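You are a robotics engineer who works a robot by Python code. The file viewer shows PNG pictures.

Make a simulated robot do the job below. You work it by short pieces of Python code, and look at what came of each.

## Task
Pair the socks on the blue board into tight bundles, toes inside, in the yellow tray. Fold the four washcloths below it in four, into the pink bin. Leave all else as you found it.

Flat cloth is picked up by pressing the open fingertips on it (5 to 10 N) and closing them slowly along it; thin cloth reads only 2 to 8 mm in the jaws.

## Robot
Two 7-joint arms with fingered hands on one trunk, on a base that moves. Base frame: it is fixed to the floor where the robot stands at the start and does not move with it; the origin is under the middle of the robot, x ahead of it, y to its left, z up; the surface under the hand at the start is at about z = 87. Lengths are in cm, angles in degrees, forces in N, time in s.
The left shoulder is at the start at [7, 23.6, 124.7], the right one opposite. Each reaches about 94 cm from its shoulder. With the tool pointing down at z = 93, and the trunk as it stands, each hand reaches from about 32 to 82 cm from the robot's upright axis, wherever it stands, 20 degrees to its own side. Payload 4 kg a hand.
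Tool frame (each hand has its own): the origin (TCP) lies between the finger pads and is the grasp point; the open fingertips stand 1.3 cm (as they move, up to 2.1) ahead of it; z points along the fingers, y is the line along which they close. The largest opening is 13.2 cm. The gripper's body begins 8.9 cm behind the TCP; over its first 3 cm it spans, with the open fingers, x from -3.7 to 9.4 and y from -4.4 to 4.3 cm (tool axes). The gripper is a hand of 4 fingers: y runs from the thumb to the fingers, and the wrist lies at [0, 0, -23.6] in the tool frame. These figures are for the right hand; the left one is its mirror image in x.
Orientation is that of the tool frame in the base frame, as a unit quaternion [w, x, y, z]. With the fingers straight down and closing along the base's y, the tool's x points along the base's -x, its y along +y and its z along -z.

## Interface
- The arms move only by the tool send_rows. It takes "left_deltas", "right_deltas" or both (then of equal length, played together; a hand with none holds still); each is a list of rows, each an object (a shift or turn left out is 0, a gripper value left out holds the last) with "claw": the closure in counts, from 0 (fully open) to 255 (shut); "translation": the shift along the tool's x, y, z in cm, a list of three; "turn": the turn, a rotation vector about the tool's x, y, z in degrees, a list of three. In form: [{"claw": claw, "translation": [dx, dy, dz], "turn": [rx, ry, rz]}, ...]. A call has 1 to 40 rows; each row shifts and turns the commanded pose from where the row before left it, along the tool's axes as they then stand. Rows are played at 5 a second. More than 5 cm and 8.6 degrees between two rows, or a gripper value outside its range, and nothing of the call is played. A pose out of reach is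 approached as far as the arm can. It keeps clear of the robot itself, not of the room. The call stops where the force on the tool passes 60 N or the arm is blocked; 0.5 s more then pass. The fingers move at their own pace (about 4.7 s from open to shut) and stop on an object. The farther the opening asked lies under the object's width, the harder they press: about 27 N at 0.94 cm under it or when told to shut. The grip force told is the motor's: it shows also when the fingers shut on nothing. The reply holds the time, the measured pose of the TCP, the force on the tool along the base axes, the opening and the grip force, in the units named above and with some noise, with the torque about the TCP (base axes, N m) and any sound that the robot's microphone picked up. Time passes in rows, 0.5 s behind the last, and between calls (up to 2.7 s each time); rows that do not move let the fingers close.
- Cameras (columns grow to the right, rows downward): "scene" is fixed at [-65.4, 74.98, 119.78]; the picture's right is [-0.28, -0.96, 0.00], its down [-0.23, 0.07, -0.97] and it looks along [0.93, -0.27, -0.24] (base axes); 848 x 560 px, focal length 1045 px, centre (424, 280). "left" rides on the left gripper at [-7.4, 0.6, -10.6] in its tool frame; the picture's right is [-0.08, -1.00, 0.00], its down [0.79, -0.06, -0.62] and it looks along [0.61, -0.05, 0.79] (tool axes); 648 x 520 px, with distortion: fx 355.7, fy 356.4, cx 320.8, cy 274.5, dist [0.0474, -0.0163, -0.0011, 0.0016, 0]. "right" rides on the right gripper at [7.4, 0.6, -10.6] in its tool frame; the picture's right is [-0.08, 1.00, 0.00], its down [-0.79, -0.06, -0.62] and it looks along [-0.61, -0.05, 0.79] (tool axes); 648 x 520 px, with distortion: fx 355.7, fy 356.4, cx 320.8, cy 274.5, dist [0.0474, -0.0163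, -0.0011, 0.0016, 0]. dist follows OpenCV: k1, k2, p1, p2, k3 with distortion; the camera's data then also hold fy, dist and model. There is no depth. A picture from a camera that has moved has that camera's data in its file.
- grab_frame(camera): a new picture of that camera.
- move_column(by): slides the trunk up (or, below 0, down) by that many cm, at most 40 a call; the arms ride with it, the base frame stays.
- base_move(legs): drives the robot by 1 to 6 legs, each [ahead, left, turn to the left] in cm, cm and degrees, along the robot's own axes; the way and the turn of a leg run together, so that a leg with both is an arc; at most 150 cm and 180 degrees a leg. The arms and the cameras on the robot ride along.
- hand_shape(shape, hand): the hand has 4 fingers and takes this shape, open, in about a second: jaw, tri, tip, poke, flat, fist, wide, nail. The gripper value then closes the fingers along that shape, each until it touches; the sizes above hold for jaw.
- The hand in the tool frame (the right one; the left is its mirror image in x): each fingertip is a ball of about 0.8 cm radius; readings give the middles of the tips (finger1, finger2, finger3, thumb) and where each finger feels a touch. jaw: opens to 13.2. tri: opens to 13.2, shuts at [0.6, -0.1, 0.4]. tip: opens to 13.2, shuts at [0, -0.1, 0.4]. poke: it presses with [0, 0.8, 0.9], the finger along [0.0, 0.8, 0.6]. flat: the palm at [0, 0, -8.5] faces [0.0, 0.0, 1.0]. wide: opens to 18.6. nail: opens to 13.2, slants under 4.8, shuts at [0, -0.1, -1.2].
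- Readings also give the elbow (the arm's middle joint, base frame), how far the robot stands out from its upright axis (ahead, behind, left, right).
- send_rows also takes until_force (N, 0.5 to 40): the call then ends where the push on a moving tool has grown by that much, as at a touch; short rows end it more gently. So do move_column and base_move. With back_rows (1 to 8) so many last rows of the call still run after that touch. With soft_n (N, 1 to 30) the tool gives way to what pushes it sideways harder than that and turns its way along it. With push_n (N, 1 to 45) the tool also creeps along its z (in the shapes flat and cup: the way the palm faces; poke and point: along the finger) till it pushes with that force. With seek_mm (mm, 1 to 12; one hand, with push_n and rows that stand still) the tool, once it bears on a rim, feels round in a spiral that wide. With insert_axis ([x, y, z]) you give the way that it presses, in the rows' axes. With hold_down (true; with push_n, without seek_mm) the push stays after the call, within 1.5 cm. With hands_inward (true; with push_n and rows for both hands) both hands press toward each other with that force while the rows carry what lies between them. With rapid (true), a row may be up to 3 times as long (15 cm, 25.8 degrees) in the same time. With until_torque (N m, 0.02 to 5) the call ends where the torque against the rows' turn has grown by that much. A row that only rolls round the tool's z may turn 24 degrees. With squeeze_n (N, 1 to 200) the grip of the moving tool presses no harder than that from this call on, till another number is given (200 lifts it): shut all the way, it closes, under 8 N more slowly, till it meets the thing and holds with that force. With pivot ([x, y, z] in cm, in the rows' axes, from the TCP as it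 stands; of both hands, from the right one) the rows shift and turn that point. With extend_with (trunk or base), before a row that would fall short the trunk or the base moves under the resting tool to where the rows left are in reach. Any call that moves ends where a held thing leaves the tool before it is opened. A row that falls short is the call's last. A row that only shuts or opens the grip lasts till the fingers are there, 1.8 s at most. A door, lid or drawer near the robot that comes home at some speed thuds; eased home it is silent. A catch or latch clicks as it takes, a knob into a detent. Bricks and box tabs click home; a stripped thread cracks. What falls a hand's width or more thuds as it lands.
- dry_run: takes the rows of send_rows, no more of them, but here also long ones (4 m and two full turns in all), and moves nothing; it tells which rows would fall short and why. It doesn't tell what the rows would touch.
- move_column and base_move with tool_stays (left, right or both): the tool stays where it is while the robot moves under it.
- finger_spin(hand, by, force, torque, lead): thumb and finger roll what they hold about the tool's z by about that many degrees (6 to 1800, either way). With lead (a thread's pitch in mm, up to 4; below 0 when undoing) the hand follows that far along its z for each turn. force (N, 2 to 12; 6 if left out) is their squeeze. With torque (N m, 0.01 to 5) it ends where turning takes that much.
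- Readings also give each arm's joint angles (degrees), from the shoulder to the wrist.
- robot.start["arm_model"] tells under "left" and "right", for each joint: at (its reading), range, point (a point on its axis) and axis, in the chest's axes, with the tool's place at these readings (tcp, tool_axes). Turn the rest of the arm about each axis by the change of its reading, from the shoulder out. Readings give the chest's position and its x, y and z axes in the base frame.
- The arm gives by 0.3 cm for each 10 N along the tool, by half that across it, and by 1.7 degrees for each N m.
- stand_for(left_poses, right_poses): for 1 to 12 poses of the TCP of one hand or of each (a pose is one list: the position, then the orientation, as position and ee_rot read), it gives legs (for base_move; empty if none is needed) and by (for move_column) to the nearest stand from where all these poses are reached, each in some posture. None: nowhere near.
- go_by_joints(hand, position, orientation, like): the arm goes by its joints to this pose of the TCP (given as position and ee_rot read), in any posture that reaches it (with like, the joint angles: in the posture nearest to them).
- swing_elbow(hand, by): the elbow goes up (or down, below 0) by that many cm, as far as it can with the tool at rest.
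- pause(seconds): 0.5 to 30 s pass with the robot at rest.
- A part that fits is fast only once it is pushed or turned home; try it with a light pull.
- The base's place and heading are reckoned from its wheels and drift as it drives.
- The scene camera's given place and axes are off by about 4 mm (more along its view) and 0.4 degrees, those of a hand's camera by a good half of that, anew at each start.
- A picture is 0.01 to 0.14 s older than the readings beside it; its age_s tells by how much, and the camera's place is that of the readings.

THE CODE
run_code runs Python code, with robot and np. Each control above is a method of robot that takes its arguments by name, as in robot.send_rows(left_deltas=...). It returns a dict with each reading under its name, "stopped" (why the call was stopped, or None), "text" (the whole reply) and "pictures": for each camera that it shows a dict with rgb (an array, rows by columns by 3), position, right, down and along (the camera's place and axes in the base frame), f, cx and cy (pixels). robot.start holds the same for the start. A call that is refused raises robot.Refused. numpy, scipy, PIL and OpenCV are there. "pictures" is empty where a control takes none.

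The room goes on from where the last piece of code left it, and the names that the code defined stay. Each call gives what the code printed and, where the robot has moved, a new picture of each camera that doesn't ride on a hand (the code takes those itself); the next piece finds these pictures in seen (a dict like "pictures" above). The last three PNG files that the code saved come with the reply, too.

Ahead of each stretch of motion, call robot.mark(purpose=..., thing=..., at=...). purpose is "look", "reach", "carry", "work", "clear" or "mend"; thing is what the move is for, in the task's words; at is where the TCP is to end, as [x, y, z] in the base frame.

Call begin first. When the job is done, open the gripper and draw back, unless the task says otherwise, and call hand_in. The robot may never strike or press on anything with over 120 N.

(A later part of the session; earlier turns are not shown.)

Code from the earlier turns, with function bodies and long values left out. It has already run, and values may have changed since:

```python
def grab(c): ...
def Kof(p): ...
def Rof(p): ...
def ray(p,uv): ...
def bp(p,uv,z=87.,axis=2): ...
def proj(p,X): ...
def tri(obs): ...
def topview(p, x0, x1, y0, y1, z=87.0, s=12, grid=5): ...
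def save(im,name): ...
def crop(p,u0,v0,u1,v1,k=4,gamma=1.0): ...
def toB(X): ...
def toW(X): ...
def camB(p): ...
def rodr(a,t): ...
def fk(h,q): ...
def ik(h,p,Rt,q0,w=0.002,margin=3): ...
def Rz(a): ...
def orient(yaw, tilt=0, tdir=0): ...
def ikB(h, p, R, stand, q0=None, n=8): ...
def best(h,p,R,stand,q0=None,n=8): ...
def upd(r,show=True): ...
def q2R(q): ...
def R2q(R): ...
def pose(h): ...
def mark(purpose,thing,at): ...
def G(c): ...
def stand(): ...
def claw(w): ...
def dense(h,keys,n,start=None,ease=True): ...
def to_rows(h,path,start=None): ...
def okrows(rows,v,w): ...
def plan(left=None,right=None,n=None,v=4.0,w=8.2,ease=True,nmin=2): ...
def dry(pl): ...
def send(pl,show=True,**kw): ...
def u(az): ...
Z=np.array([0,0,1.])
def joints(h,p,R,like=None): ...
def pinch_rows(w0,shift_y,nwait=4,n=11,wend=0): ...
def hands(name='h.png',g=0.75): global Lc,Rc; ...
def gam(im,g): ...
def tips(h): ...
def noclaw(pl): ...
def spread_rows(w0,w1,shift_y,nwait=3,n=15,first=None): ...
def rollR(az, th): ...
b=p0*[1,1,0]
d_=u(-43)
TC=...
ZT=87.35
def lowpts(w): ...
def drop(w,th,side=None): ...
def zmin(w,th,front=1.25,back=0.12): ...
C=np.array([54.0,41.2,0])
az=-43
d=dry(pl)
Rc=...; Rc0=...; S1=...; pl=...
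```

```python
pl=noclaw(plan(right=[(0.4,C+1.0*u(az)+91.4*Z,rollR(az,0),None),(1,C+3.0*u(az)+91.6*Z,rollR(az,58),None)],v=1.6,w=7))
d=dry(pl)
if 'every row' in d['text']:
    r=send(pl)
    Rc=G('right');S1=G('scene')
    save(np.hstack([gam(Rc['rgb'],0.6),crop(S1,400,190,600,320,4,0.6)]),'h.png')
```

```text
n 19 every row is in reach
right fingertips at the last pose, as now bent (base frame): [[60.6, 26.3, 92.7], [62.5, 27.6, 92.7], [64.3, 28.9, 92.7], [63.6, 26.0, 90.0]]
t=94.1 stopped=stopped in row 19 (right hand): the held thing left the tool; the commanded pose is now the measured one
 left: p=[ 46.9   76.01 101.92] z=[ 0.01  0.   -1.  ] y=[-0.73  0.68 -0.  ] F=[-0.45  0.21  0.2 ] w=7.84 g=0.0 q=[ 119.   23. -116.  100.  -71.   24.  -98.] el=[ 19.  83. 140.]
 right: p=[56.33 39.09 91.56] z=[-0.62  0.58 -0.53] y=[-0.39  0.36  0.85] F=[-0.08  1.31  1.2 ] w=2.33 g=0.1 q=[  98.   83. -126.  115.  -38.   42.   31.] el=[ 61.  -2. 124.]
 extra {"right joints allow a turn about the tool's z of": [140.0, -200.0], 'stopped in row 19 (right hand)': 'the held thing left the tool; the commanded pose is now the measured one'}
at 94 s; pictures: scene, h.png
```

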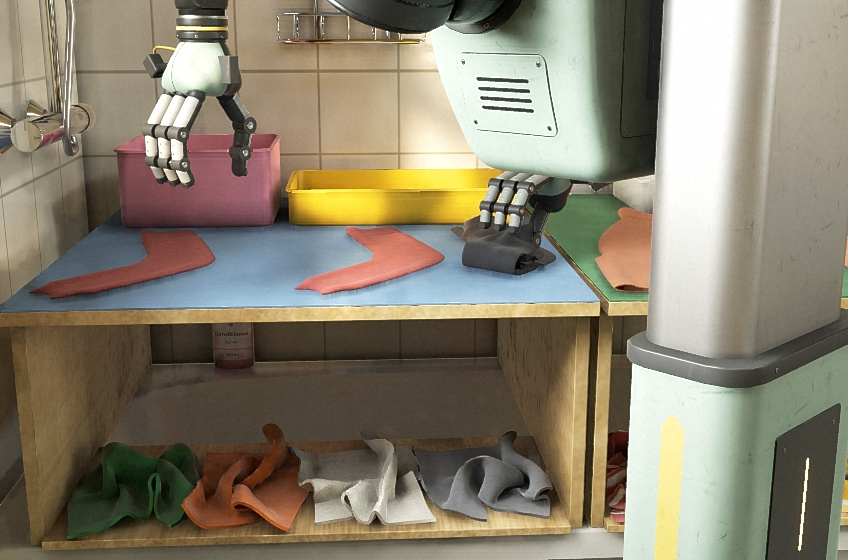

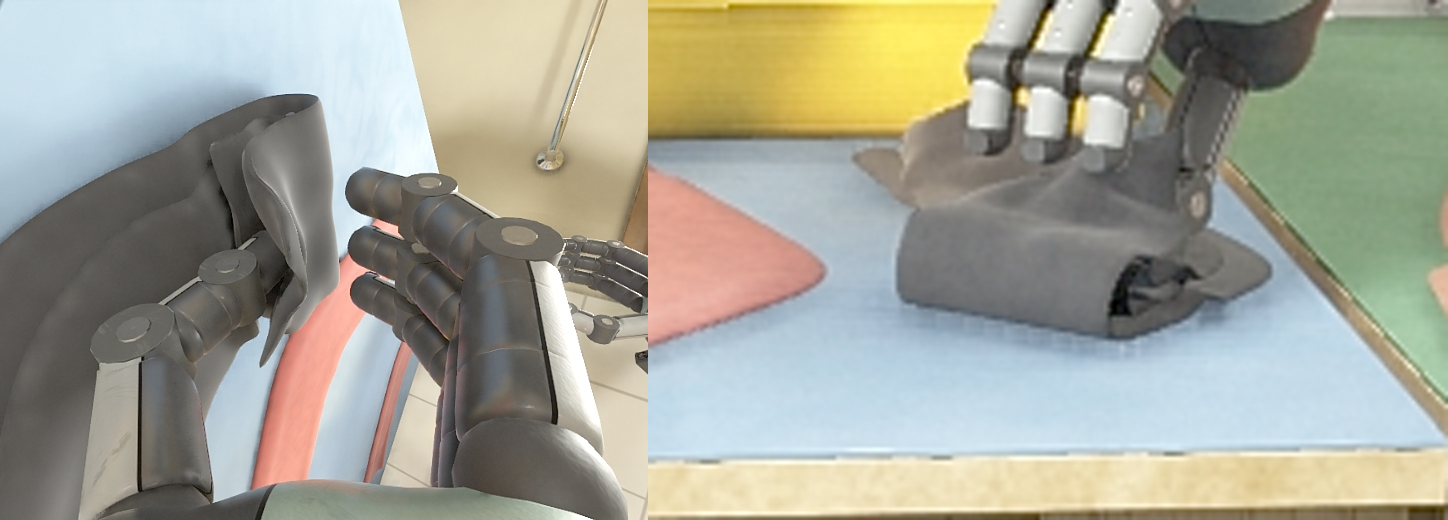

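```python
p0,_=pose('right');b=p0*[1,1,0]
mark('mend','grey pair: grip the core lower',C+1.5*u(az)+90*Z)
pl=plan(right=[(0.3,b+2.6*u(az)+92.0*Z,rollR(az,50),claw(3.6)),(0.6,b+3.4*u(az)+94.2*Z,rollR(az,26),claw(6)),(1,b-0.3*u(az)+94.5*Z,rollR(az,-6),claw(8.5))],v=2,w=6,nmin=14)
d=dry(pl)
if 'every row' in d['text']:
    r=send(pl)
    Rc=G('right');S1=G('scene')
    save(np.hstack([gam(Rc['rgb'],0.6),crop(S1,400,190,600,320,4,0.6)]),'h.png')
    save(gam(topview(Rc,42,68,28,54,88,s=24),0.7),'s.png')
```

```text
n 18 every row is in reach
right fingertips at the last pose, as now bent (base frame): [[60.1, 27.0, 93.8], [62.0, 28.3, 93.8], [63.9, 29.6, 93.8], [64.2, 25.1, 94.4]]
t=98.6 stopped=None
 left: p=[ 46.86  76.08 101.92] z=[ 0.01 -0.   -1.  ] y=[-0.73  0.68 -0.01] F=[-0.2  -0.04  0.2 ] w=7.84 g=0.0 q=[ 119.   23. -116.  100.  -71.   24.  -98.] el=[ 19.  83. 140.]
 right: p=[56.02 39.35 94.52] z=[ 0.08 -0.07 -0.99] y=[-0.73  0.68 -0.1 ] F=[ 0.19 -0.88 -0.5 ] w=8.06 g=0.0 q=[ 118.   44. -121.  139.  -74.    4.   83.] el=[ 67.  18. 136.]
 extra {"right joints allow a turn about the tool's z of": [90.0, -250.0]}
at 99 s; pictures: scene, h.png, s.png
```

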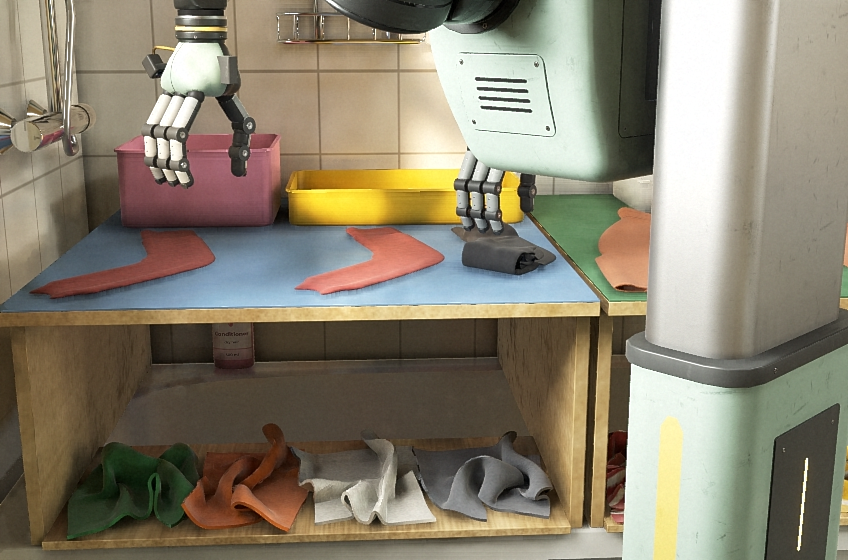

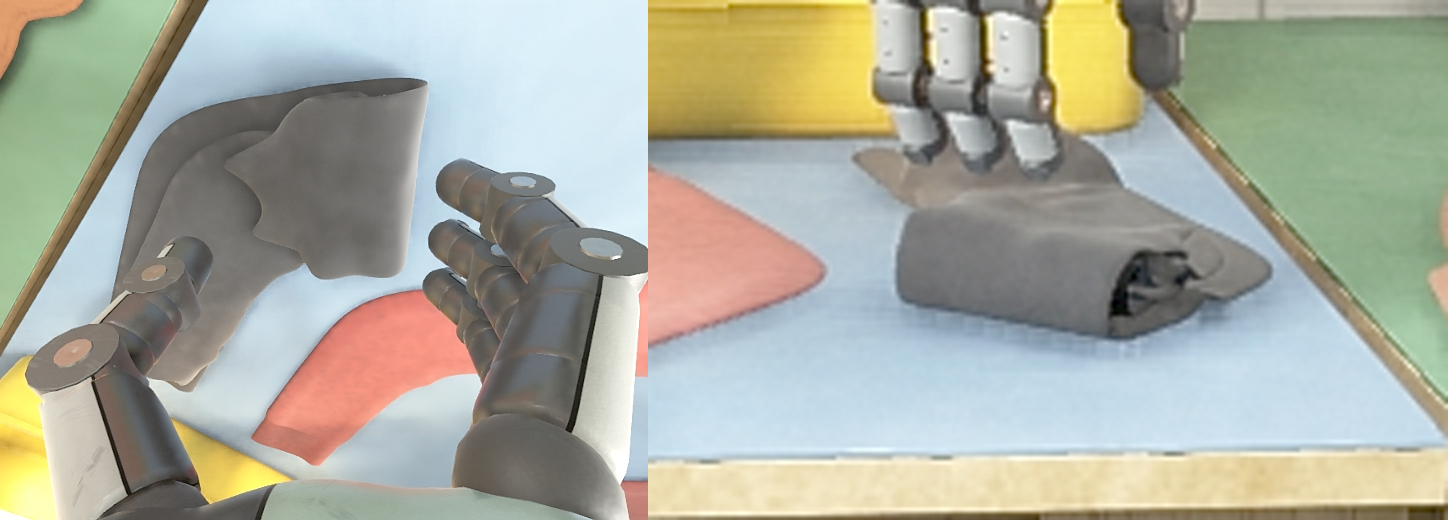

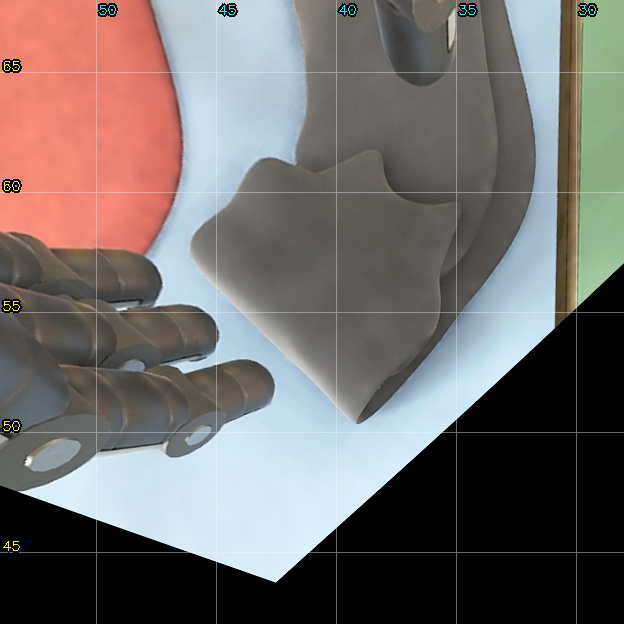

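```python
def by_thumb(T,az,th,w):
    R=rollR(az,th); return np.array(T)-R@np.array([0,-(w/2+0.9),0.3]),R,claw(w)
def by_fing(T,az,th,w):
    R=rollR(az,th); return np.array(T)-R@np.array([0,(w/2+0.8),0.5]),R,claw(w)
Bf=np.array([53.3,41.9,0]);az=-41
T=lambda s,z:Bf+s*u(az)+z*Z
mark('work','grey pair: roll',T(3,90))
pl=plan(right=[(0.45,*by_thumb(T(6.2,91.8),az,-9,6.6)),(0.75,*by_thumb(T(5.9,89.4),az,-8,5.9)),(1,*by_thumb(T(5.2,89.35),az,-11,4.0))],n=15,ease=False)
r=send(pl)
Rc0=G('right');S0=G('scene')
pl=plan(right=[(0.33,*by_thumb(T(5.2,89.4),az,12,3.2)),(0.66,*by_thumb(T(5.3,89.5),az,35,2.4)),(1,*by_thumb(T(5.6,89.6),az,57,1.8))],v=1.6,w=6)
r=send(pl,squeeze_n=5)
Rc=G('right');S1=G('scene')
save(gam(np.hstack([Rc0['rgb'],Rc['rgb']]),0.6),'h.png')
save(np.hstack([crop(S0,420,190,590,310,4,0.6),crop(S1,420,190,590,310,4,0.6)]),'s.png')
```

```text
t=102.1 stopped=None
 left: p=[ 46.86  76.08 101.91] z=[ 0.01 -0.   -1.  ] y=[-0.73  0.68 -0.01] F=[-0.47  0.31  0.3 ] w=7.84 g=0.0 q=[ 119.   23. -116.  100.  -71.   24.  -98.] el=[ 19.  83. 140.]
 right: p=[55.06 40.37 89.13] z=[ 0.15 -0.13 -0.98] y=[-0.74  0.64 -0.2 ] F=[ 0.08 -0.39 -0.3 ] w=3.44 g=3.5 q=[ 109.   33. -123.  135.  -75.   -4.   88.] el=[ 67.  26. 133.]
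 extra {"right joints allow a turn about the tool's z of": [80.0, -260.0]}
t=106.3 stopped=None
 left: p=[ 46.89  76.   101.92] z=[ 0.01  0.   -1.  ] y=[-0.73  0.68 -0.  ] F=[-0.45  0.21  0.3 ] w=7.84 g=0.0 q=[ 119.   23. -116.  100.  -71.   24.  -98.] el=[ 19.  83. 140.]
 right: p=[56.98 38.78 91.21] z=[-0.63  0.55 -0.54] y=[-0.41  0.36  0.84] F=[0.18 1.06 1.  ] w=1.8 g=0.0 q=[  98.   81. -125.  113.  -40.   43.   28.] el=[ 62.  -1. 124.]
 extra {"right joints allow a turn about the tool's z of": [140.0, -200.0]}
at 106 s; pictures: scene, h.png, s.png
```

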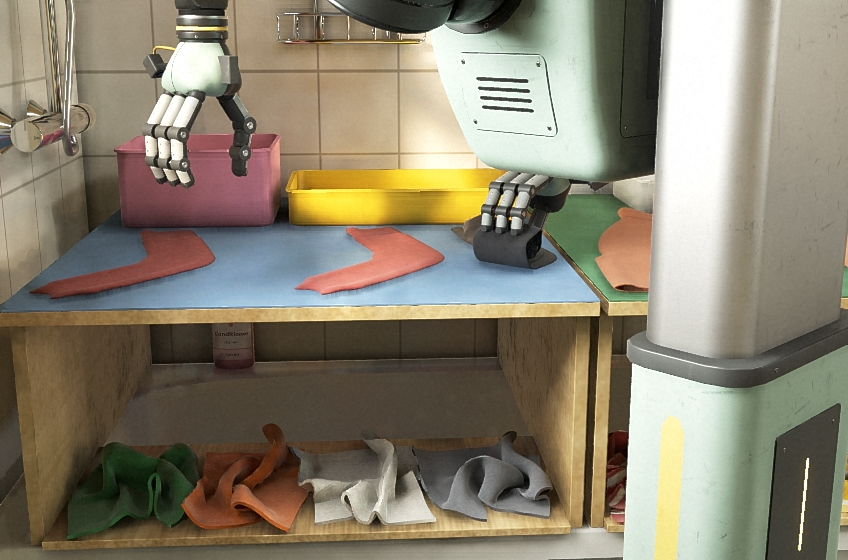

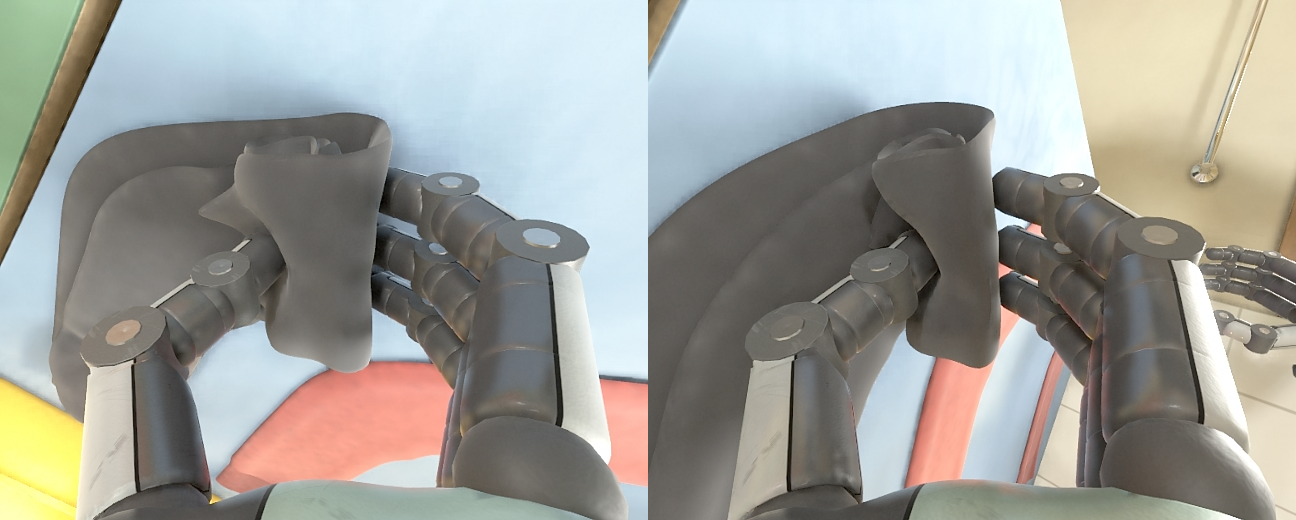

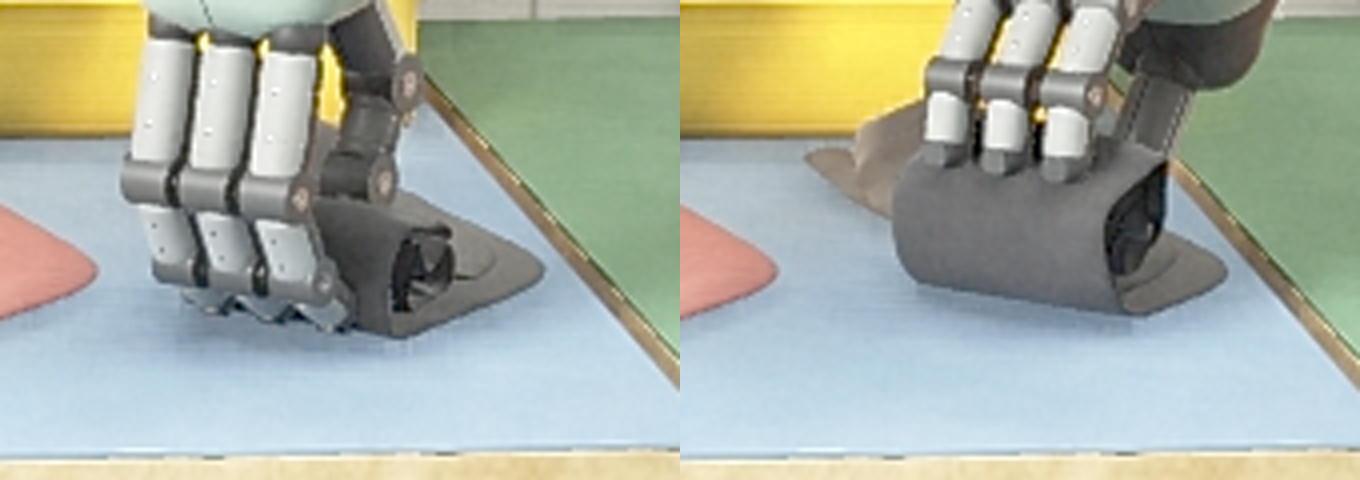

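```python
print(bp(S1,[(531.3,268.3),(477,260)],87.5))
T0=T(5.6,89.6);az2=-34
T1=T0+2.2*u(-38)
pl=plan(right=[(0.2,*by_thumb(T1,az2,58,1.5)),(0.36,*by_thumb(T1+0.6*u(az2),az2,54,3.0)),(0.6,*by_thumb(T1+4.2*u(az2)+0.25*Z,az2,44,4.6)),(0.8,*by_thumb(T1+5.6*u(az2)+2.2*Z,az2+5,15,6.3)),(1,*by_thumb(T1+5*u(az2)+4.4*Z,az2+10,-8,7.5))],v=1.6,w=6.5,ease=False)
d=dry(pl)
if 'every row' in d['text']:
    r=send(pl)
    Rc=G('right');S1=G('scene')
    save(np.hstack([gam(Rc['rgb'],0.6),crop(S1,400,190,600,320,4,0.6)]),'h.png')
    save(gam(topview(Rc,46,72,26,52,88,s=24),0.7),'s.png')
```

```text
[[55.69 35.62 87.5 ]
 [61.19 42.3  87.5 ]]
n 23 every row is in reach
right fingertips at the last pose, as now bent (base frame): [[62.7, 21.8, 93.0], [64.1, 23.7, 92.9], [65.4, 25.6, 92.8], [66.9, 21.6, 93.6]]
t=111.7 stopped=None
 left: p=[ 46.88  76.   101.92] z=[ 0.01  0.   -1.  ] y=[-0.73  0.68 -0.  ] F=[-0.2  -0.04  0.4 ] w=7.84 g=0.0 q=[ 119.   23. -116.  100.  -71.   24.  -98.] el=[ 19.  83. 140.]
 right: p=[59.14 36.01 93.71] z=[ 0.13 -0.06 -0.99] y=[-0.9   0.41 -0.14] F=[-0.01 -0.92 -0.4 ] w=7.44 g=0.0 q=[ 120.   52. -125.  141.  -76.   -1.   59.] el=[ 67.  14. 135.]
 extra {"right joints allow a turn about the tool's z of": [110.0, -230.0]}
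at 112 s; pictures: scene, h.png, s.png
```

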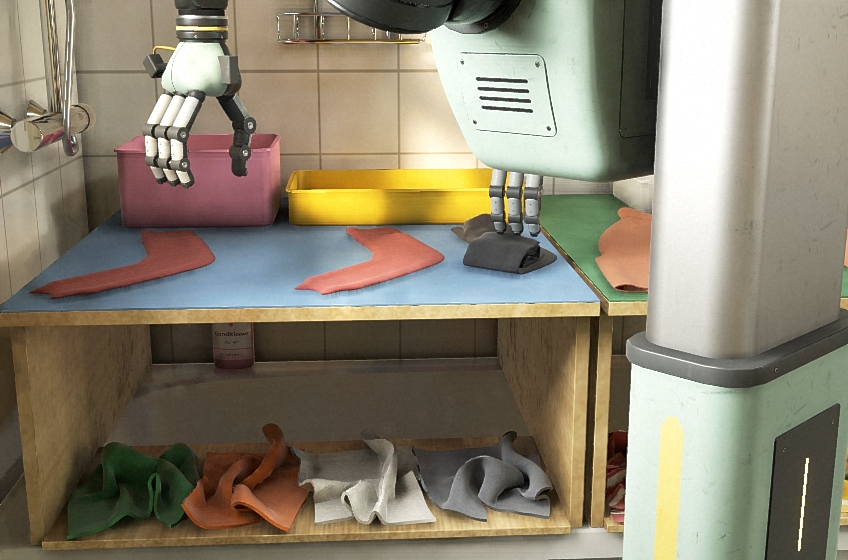

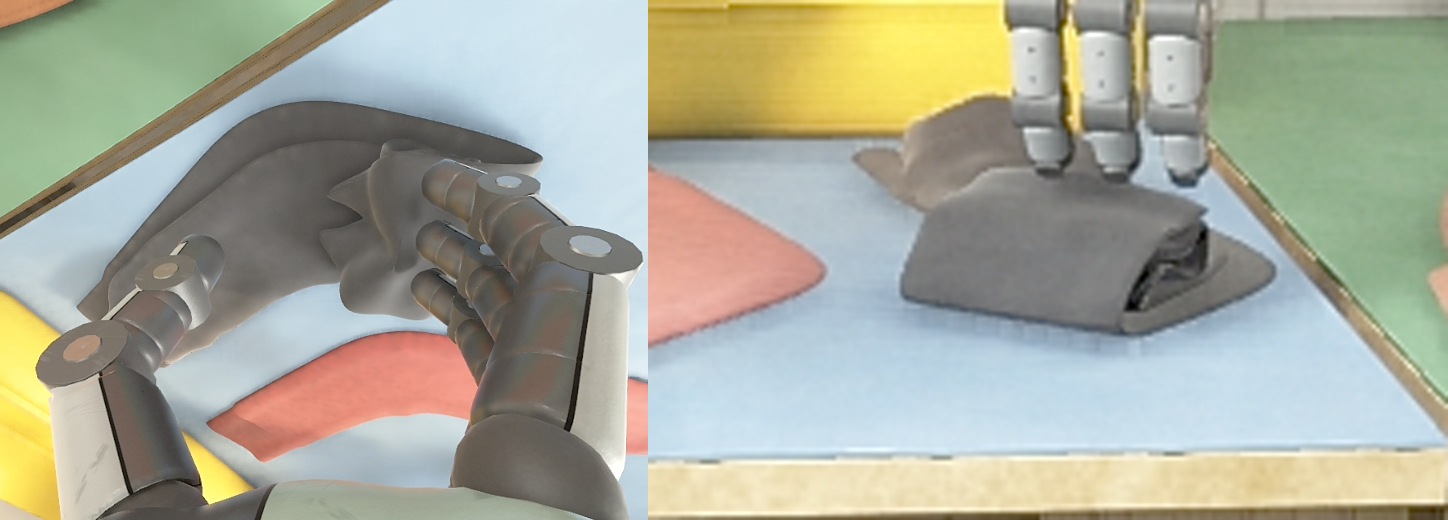

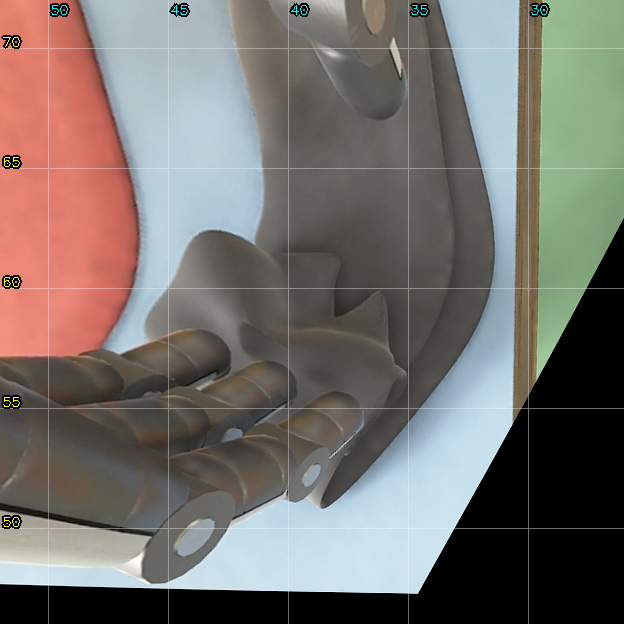

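```python
def sp(px,py,x0=400,y0=190,k=4,off=648): return (x0+(px-off)/k,y0+py/k)
print('base',bp(S1,[sp(1125,333),sp(905,297)],87.45))
for U in(55,57,59): print(U,bp(S1,[sp(1000,170),sp(1100,180),sp(1205,210)],U,axis=0))
save(crop(Rc,250,80,600,350,4,0.55),'h.png')
save(crop(S1,450,215,570,285,10,0.55),'s.png')
```

```text
base [[53.19 37.65 87.45]
 [58.93 44.32 87.45]]
55 [[55.   41.64 92.62]
 [55.   38.3  92.24]
 [55.   34.76 91.17]]
57 [[57.   41.37 92.22]
 [57.   37.98 91.83]
 [57.   34.39 90.75]]
59 [[59.   41.11 91.82]
 [59.   37.67 91.42]
 [59.   34.02 90.32]]
at 112 s; pictures: h.png, s.png
```

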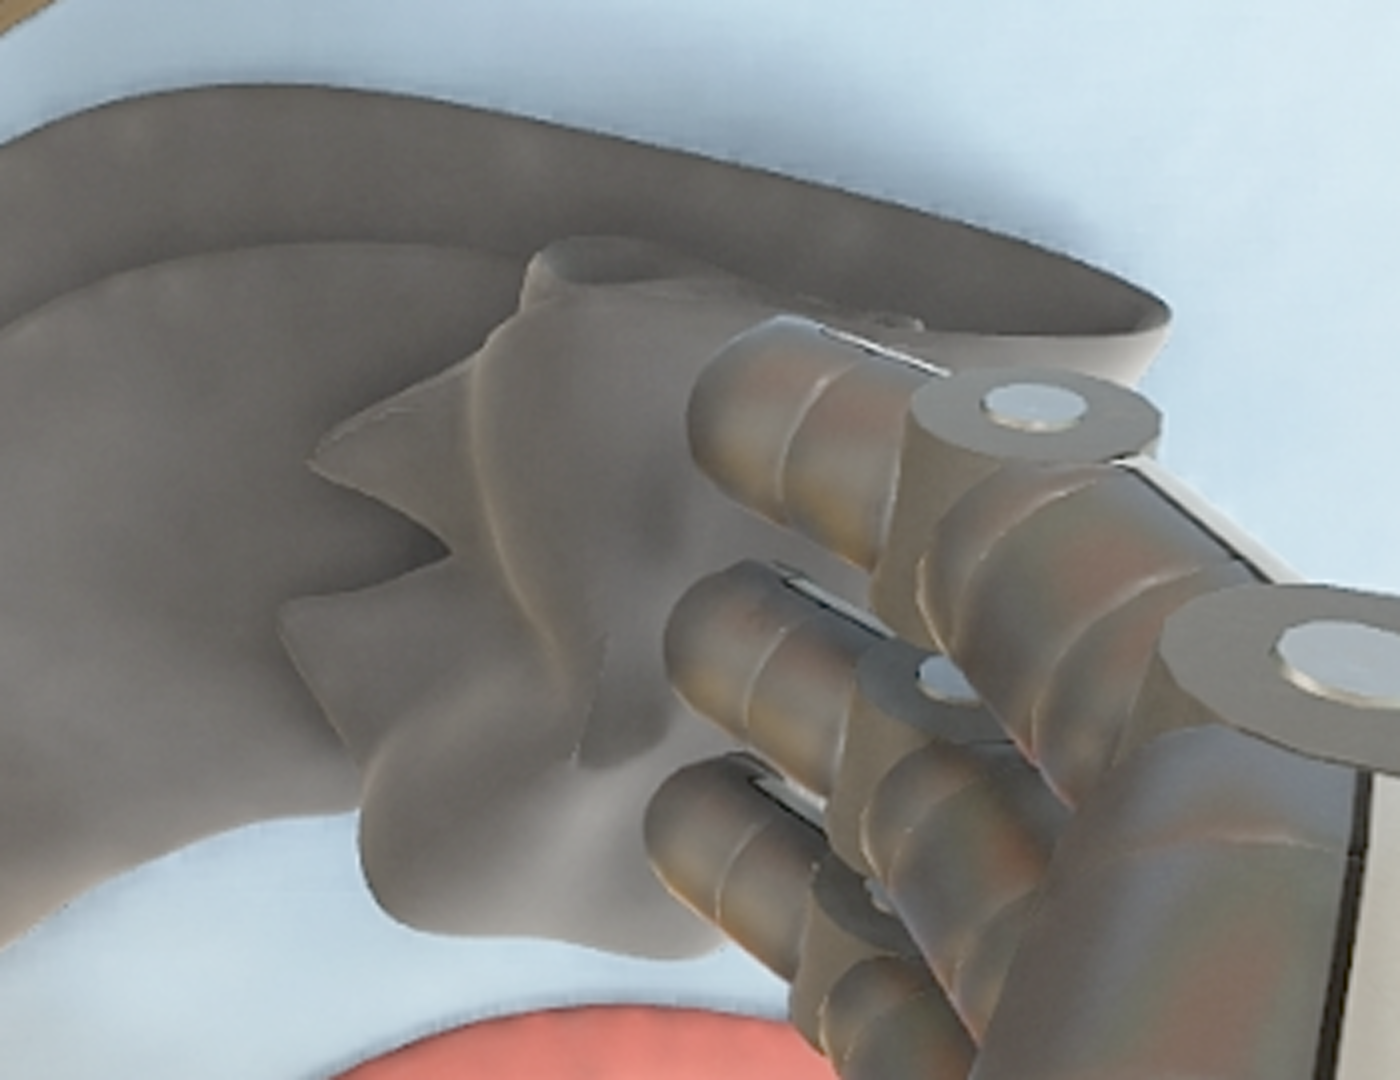

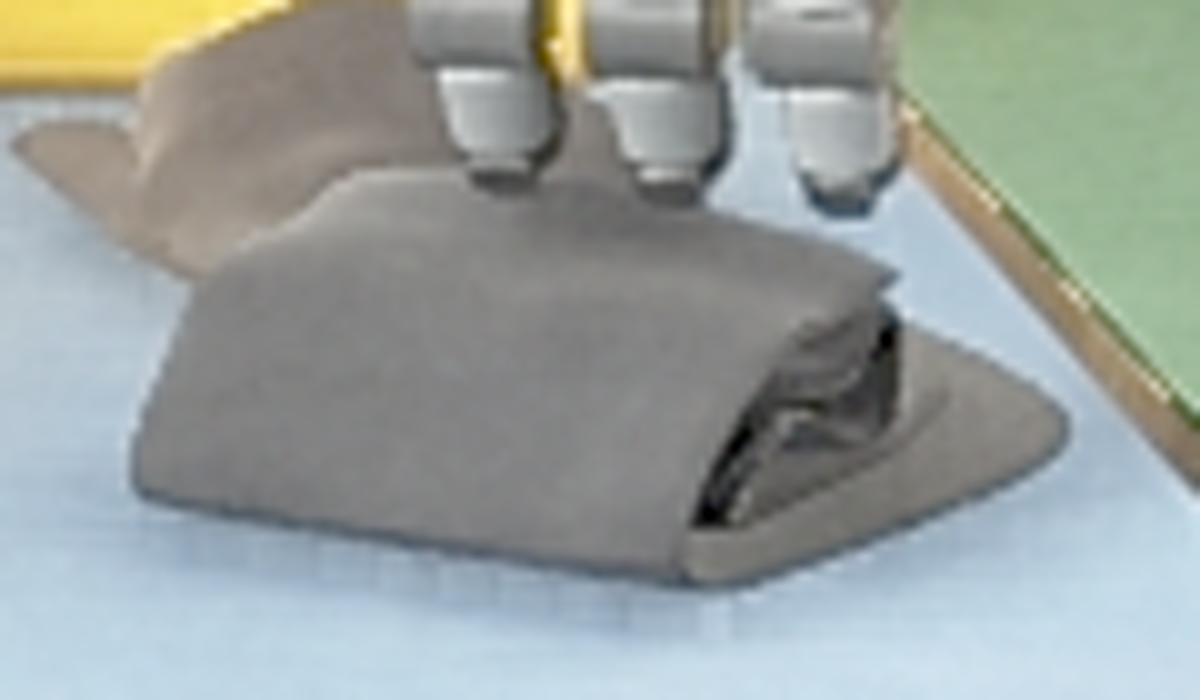

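```python
mark('work','grey pair: roll',[63,36.5,93])
pl=plan(right=[(0.25,*by_fing([54.0,41.0,92.3],-38,-18,7.5)),(0.45,*by_fing([55.1,40.2,89.9],-42,-24,7.5)),(0.68,*by_fing([57,38.6,90.8],-40,-22,7.5)),(1,*by_fing([59.8,37.0,91.1],-30,-18,7.5))],v=1.0,w=6)
d=dry(pl)
if 'every row' in d['text']:
    r=send(pl)
    Rc=G('right');S1=G('scene')
    save(np.hstack([gam(Rc['rgb'],0.6),crop(S1,400,190,600,320,4,0.6)]),'h.png')
```

```text
n 18 every row is in reach
right fingertips at the last pose, as now bent (base frame): [[64.7, 21.8, 91.1], [66.2, 23.5, 91.1], [67.8, 25.2, 91.1], [72.7, 17.7, 94.0]]
t=115.7 stopped=None
 left: p=[ 46.85  76.04 101.91] z=[ 0.01 -0.   -1.  ] y=[-0.73  0.68 -0.01] F=[-0.16  0.27  0.5 ] w=7.84 g=0.0 q=[ 119.   23. -116.  100.  -71.   24.  -98.] el=[ 19.  83. 140.]
 right: p=[63.39 34.94 92.93] z=[ 0.27 -0.16 -0.95] y=[-0.83  0.47 -0.31] F=[ 0.15 -0.68 -0.5 ] w=7.47 g=0.0 q=[ 125.   41. -138.  137.  -72.   -5.   66.] el=[ 66.  19. 139.]
 extra {"right joints allow a turn about the tool's z of": [100.0, -230.0]}
at 116 s; pictures: scene, h.png
```

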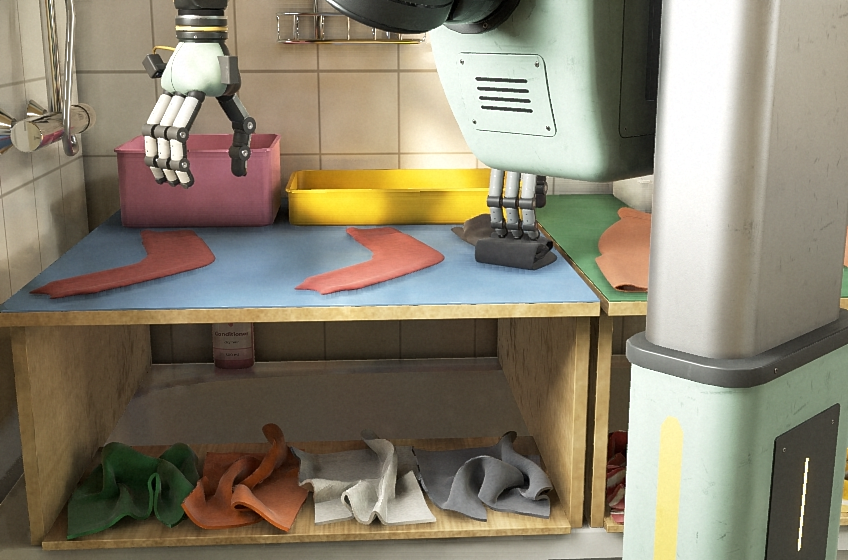

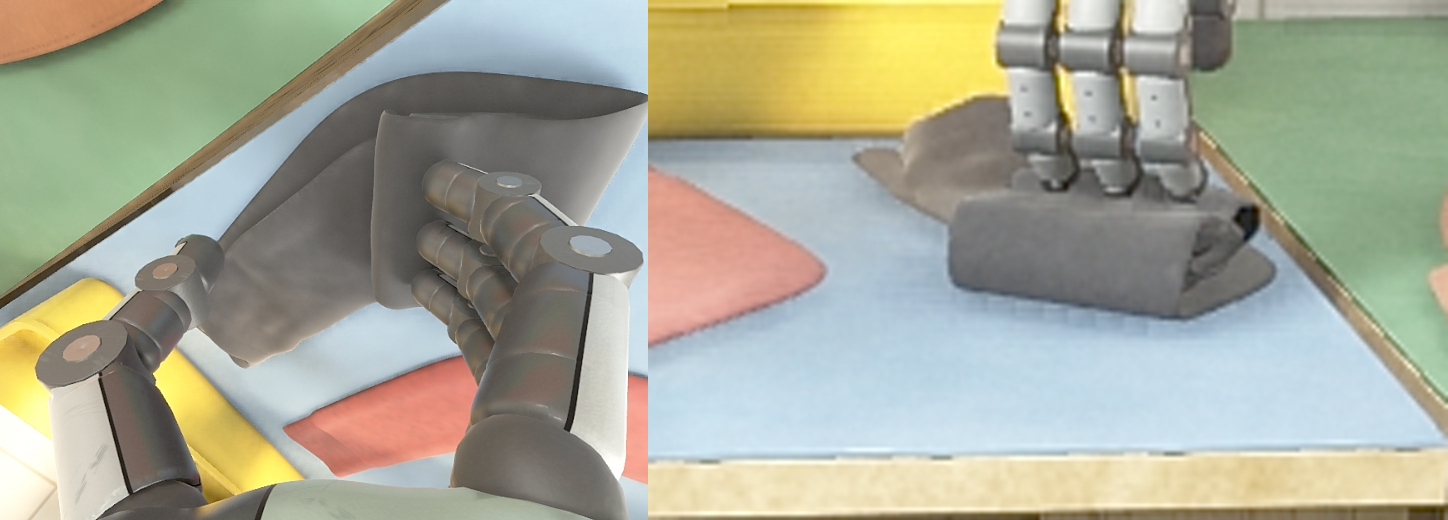

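```python
mark('work','grey pair: roll',[69,37,92.5])
pl=plan(right=[(0.5,*by_fing([62.3,36.3,91.0],-13,-16,7.5)),(1,*by_fing([65.0,36.6,90.5],4,-16,7.5))],v=1.0,w=6)
d=dry(pl)
if 'every row' in d['text']:
    r=send(pl)
    Rc=G('right');S1=G('scene')
    save(np.hstack([gam(Rc['rgb'],0.6),crop(S1,400,190,600,320,4,0.6)]),'h.png')
```

```text
n 8 every row is in reach
right fingertips at the last pose, as now bent (base frame): [[70.9, 19.8, 90.5], [71.3, 22.1, 90.5], [71.6, 24.3, 90.5], [80.0, 20.8, 93.2]]
t=117.8 stopped=None
 left: p=[ 46.9   75.99 101.92] z=[ 0.01  0.   -1.  ] y=[-0.73  0.68 -0.  ] F=[-0.17 -0.14  0.5 ] w=7.84 g=0.1 q=[ 119.   23. -116.  100.  -71.   24.  -98.] el=[ 19.  83. 140.]
 right: p=[69.25 36.81 92.2 ] z=[ 0.27  0.02 -0.96] y=[-0.96 -0.06 -0.27] F=[-0.1  -0.94 -0.5 ] w=7.47 g=0.1 q=[ 121.   57. -133.  130.  -71.  -13.   14.] el=[ 66.  11. 134.]
 extra {"right joints allow a turn about the tool's z of": [160.0, -180.0]}
at 118 s; pictures: scene, h.png
```

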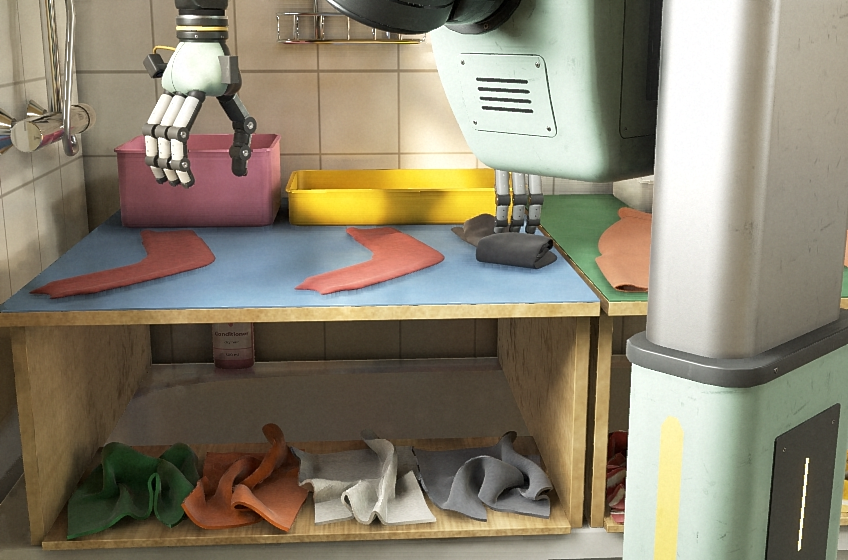

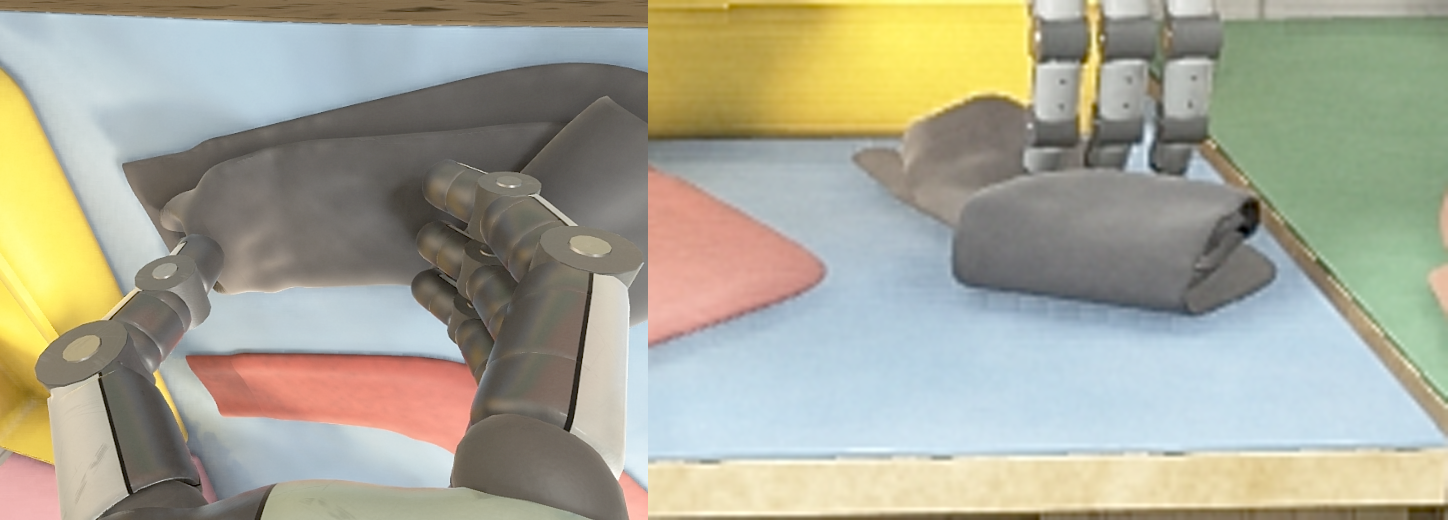

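```python
mark('work','grey pair: roll',[59,37,95])
pl=plan(right=[(0.35,*by_fing([64.5,36.6,93.6],0,-16,7.5)),(1,*by_fing([54.5,38.8,93.3],-22,-18,7.5))],v=2.5,w=7)
r=send(pl)
Rc=G('right');S1=G('scene')
save(np.hstack([gam(Rc['rgb'],0.6),crop(S1,400,190,600,320,4,0.6)]),'h.png')
save(np.hstack([gam(topview(Rc,46,72,26,52,88,s=24),0.7),gam(topview(Rc,46,72,26,52,90.3,s=24),0.7)]),'s.png')
```

```text
t=120.6 stopped=None
 left: p=[ 46.85  76.08 101.92] z=[ 0.01 -0.   -1.  ] y=[-0.73  0.68 -0.01] F=[-0.73  0.56  0.2 ] w=7.84 g=0.2 q=[ 119.   23. -116.  100.  -71.   24.  -98.] el=[ 19.  83. 140.]
 right: p=[58.37 37.24 95.25] z=[ 0.29 -0.12 -0.95] y=[-0.88  0.35 -0.31] F=[ 0.04 -1.12 -0.3 ] w=7.47 g=0.1 q=[ 124.   35. -128.  144.  -76.   -2.   72.] el=[ 65.  23. 140.]
 extra {"right joints allow a turn about the tool's z of": [100.0, -240.0]}
at 121 s; pictures: scene, h.png, s.png
```

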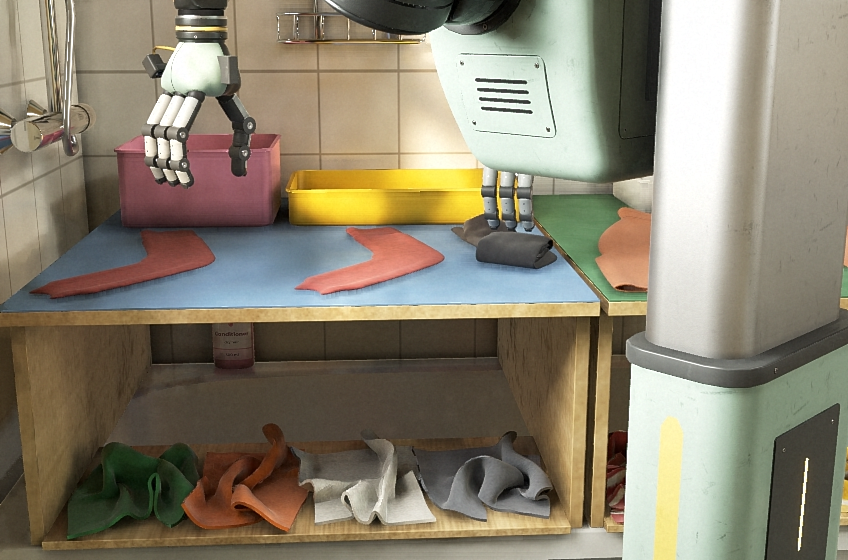

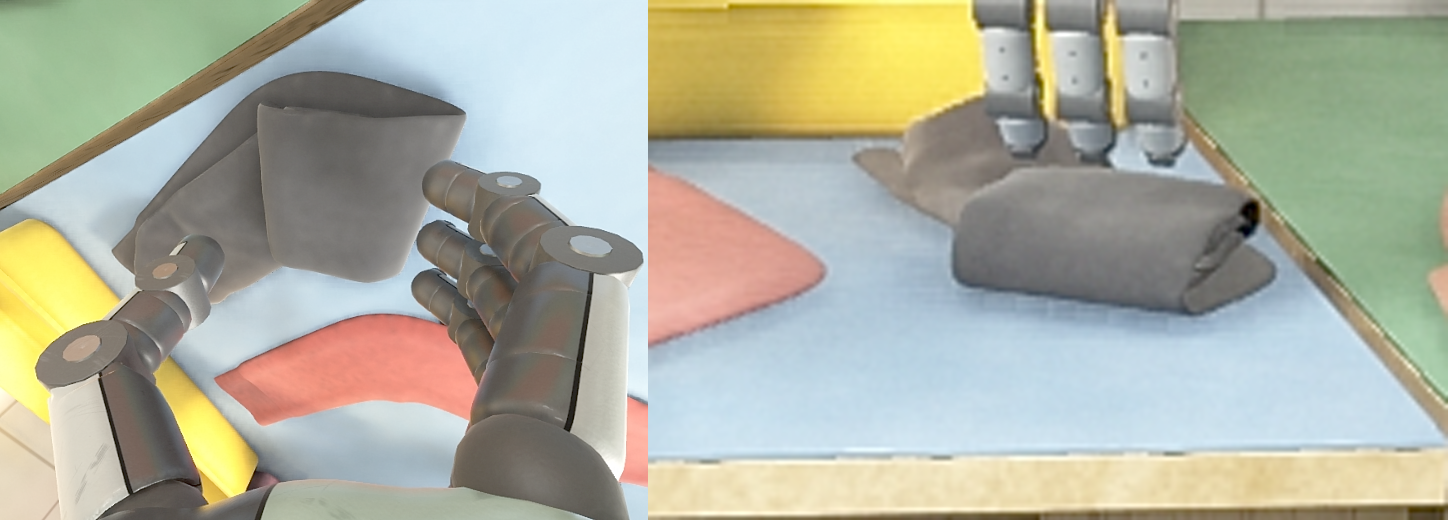

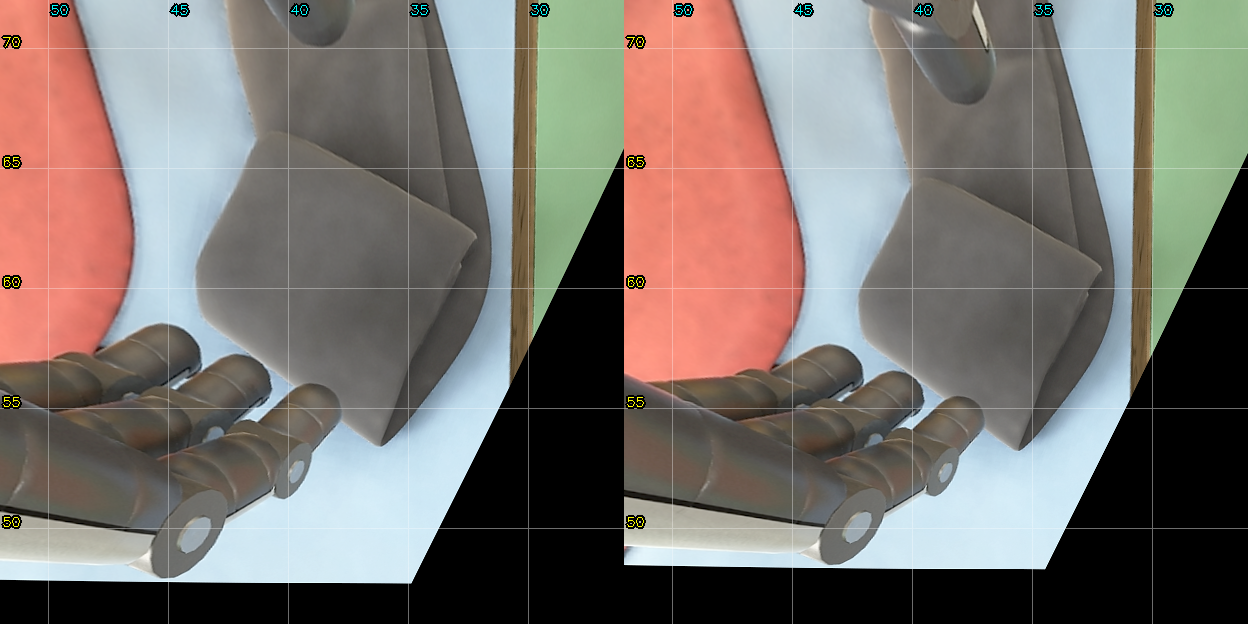

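```python
az=13.5
F0=np.array([74.6,39.0,0])
mark('reach','cuffs of the grey pair',F0+2.6*u(az)+89*Z)
pl=plan(right=[(0.55,*by_fing([69,37.8,94.2],0,-6,5.6)),(0.8,*by_fing(F0+92.5*Z,az,0,4.6)),(1,*by_fing(F0+88.9*Z,az,0,4.4))],v=2.5,w=7)
r=send(pl,show=False)
r=send({'right_deltas':[{}]*4},push_n=5)
Rc0=G('right')
mark('work','cuffs of the grey pair: pinch',F0+1*u(az)+89*Z)
r=send({'right_deltas':pinch_rows(4.4,2.0,nwait=0,n=14,wend=0.3)},push_n=5,squeeze_n=8)
Rc=G('right')
save(gam(np.hstack([Rc0['rgb'],Rc['rgb']]),0.6),'h.png')
```

```text
t=125.0 stopped=None
 left: p=[ 46.87  76.01 101.96] z=[ 0.01 -0.   -1.  ] y=[-0.73  0.68 -0.01] F=[-0.26  0.25  0.4 ] w=7.84 g=0.2 q=[ 119.   23. -116.  100.  -71.   24.  -98.] el=[ 19.  83. 140.]
 right: p=[77.53 39.72 89.04] z=[-0.  0. -1.] y=[-0.97 -0.23  0.  ] F=[-0.63 -1.36  4.2 ] w=4.4 g=0.0 q=[ 110.   52. -128.   96.  -67.   10.  -21.] el=[ 68.  15. 131.]
 extra {'left_mean force': [-0.09, 0.22, 0.47], 'right_mean force': [-0.2, -0.89, 2.39], "right joints allow a turn about the tool's z of": [200.0, -150.0]}
t=128.7 stopped=None
 left: p=[ 46.89  76.02 101.96] z=[ 0.01 -0.   -1.  ] y=[-0.73  0.68 -0.01] F=[0.01 0.41 0.5 ] w=7.84 g=0.1 q=[ 119.   23. -116.  100.  -71.   24.  -98.] el=[ 19.  83. 140.]
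 right: p=[75.66 39.32 88.89] z=[-0.  0. -1.] y=[-0.97 -0.23 -0.  ] F=[ 1.12 -0.47  4.7 ] w=1.33 g=8.4 q=[ 110.   53. -127.  101.  -67.    8.  -18.] el=[ 68.  14. 131.]
 extra {'left_mean force': [-0.13, 0.24, 0.5], 'right_mean force': [0.96, -0.81, 4.76], "right joints allow a turn about the tool's z of": [190.0, -160.0]}
at 129 s; pictures: scene, h.png
```

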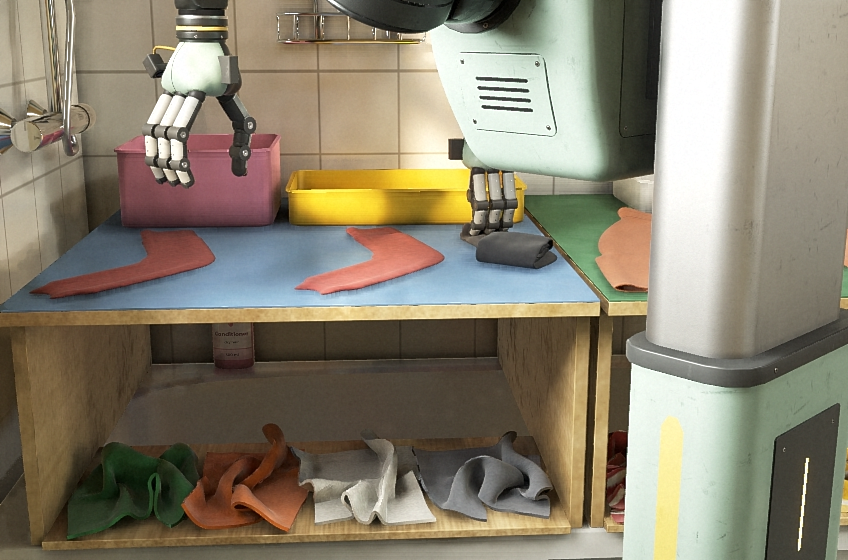

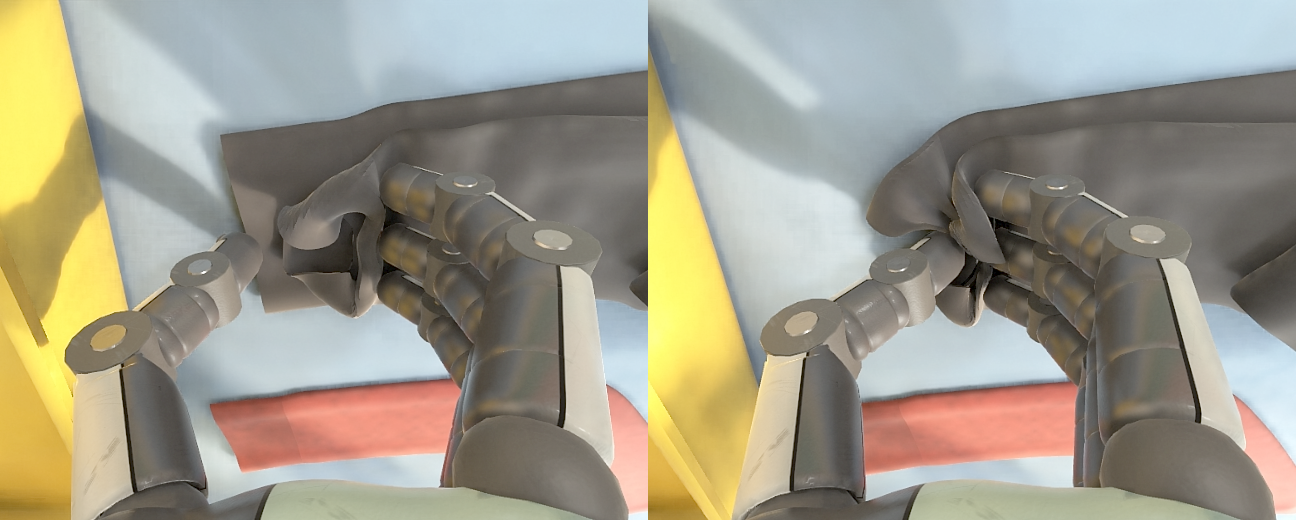

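```python
mark('work','grey pair: wrap the legs over the roll',[57,40,94])
pl=noclaw(plan(right=[(0.35,*by_fing([73.6,38.8,92.6],12,-6,0.5)),(1,*by_fing([67.5,37.6,97.3],-2,-24,0.5))],v=1.5,w=6))
r=send(pl)
Rc=G('right');S1=G('scene')
save(np.hstack([gam(Rc['rgb'],0.6),crop(S1,400,170,600,300,4,0.6)]),'h.png')
```

```text
t=131.6 stopped=None
 left: p=[ 46.9   76.02 101.95] z=[ 0.01  0.   -1.  ] y=[-0.73  0.68 -0.  ] F=[-0.59  0.38  0.6 ] w=7.84 g=0.0 q=[ 119.   23. -116.  100.  -71.   24.  -98.] el=[ 19.  83. 140.]
 right: p=[68.19 37.43 98.02] z=[ 0.41 -0.01 -0.91] y=[-0.91  0.03 -0.41] F=[-0.37 -1.61 -0.2 ] w=0.59 g=8.1 q=[ 127.   50. -130.  137.  -80.  -11.   33.] el=[ 66.  14. 138.]
 extra {"right joints allow a turn about the tool's z of": [140.0, -200.0]}
at 132 s; pictures: scene, h.png
```

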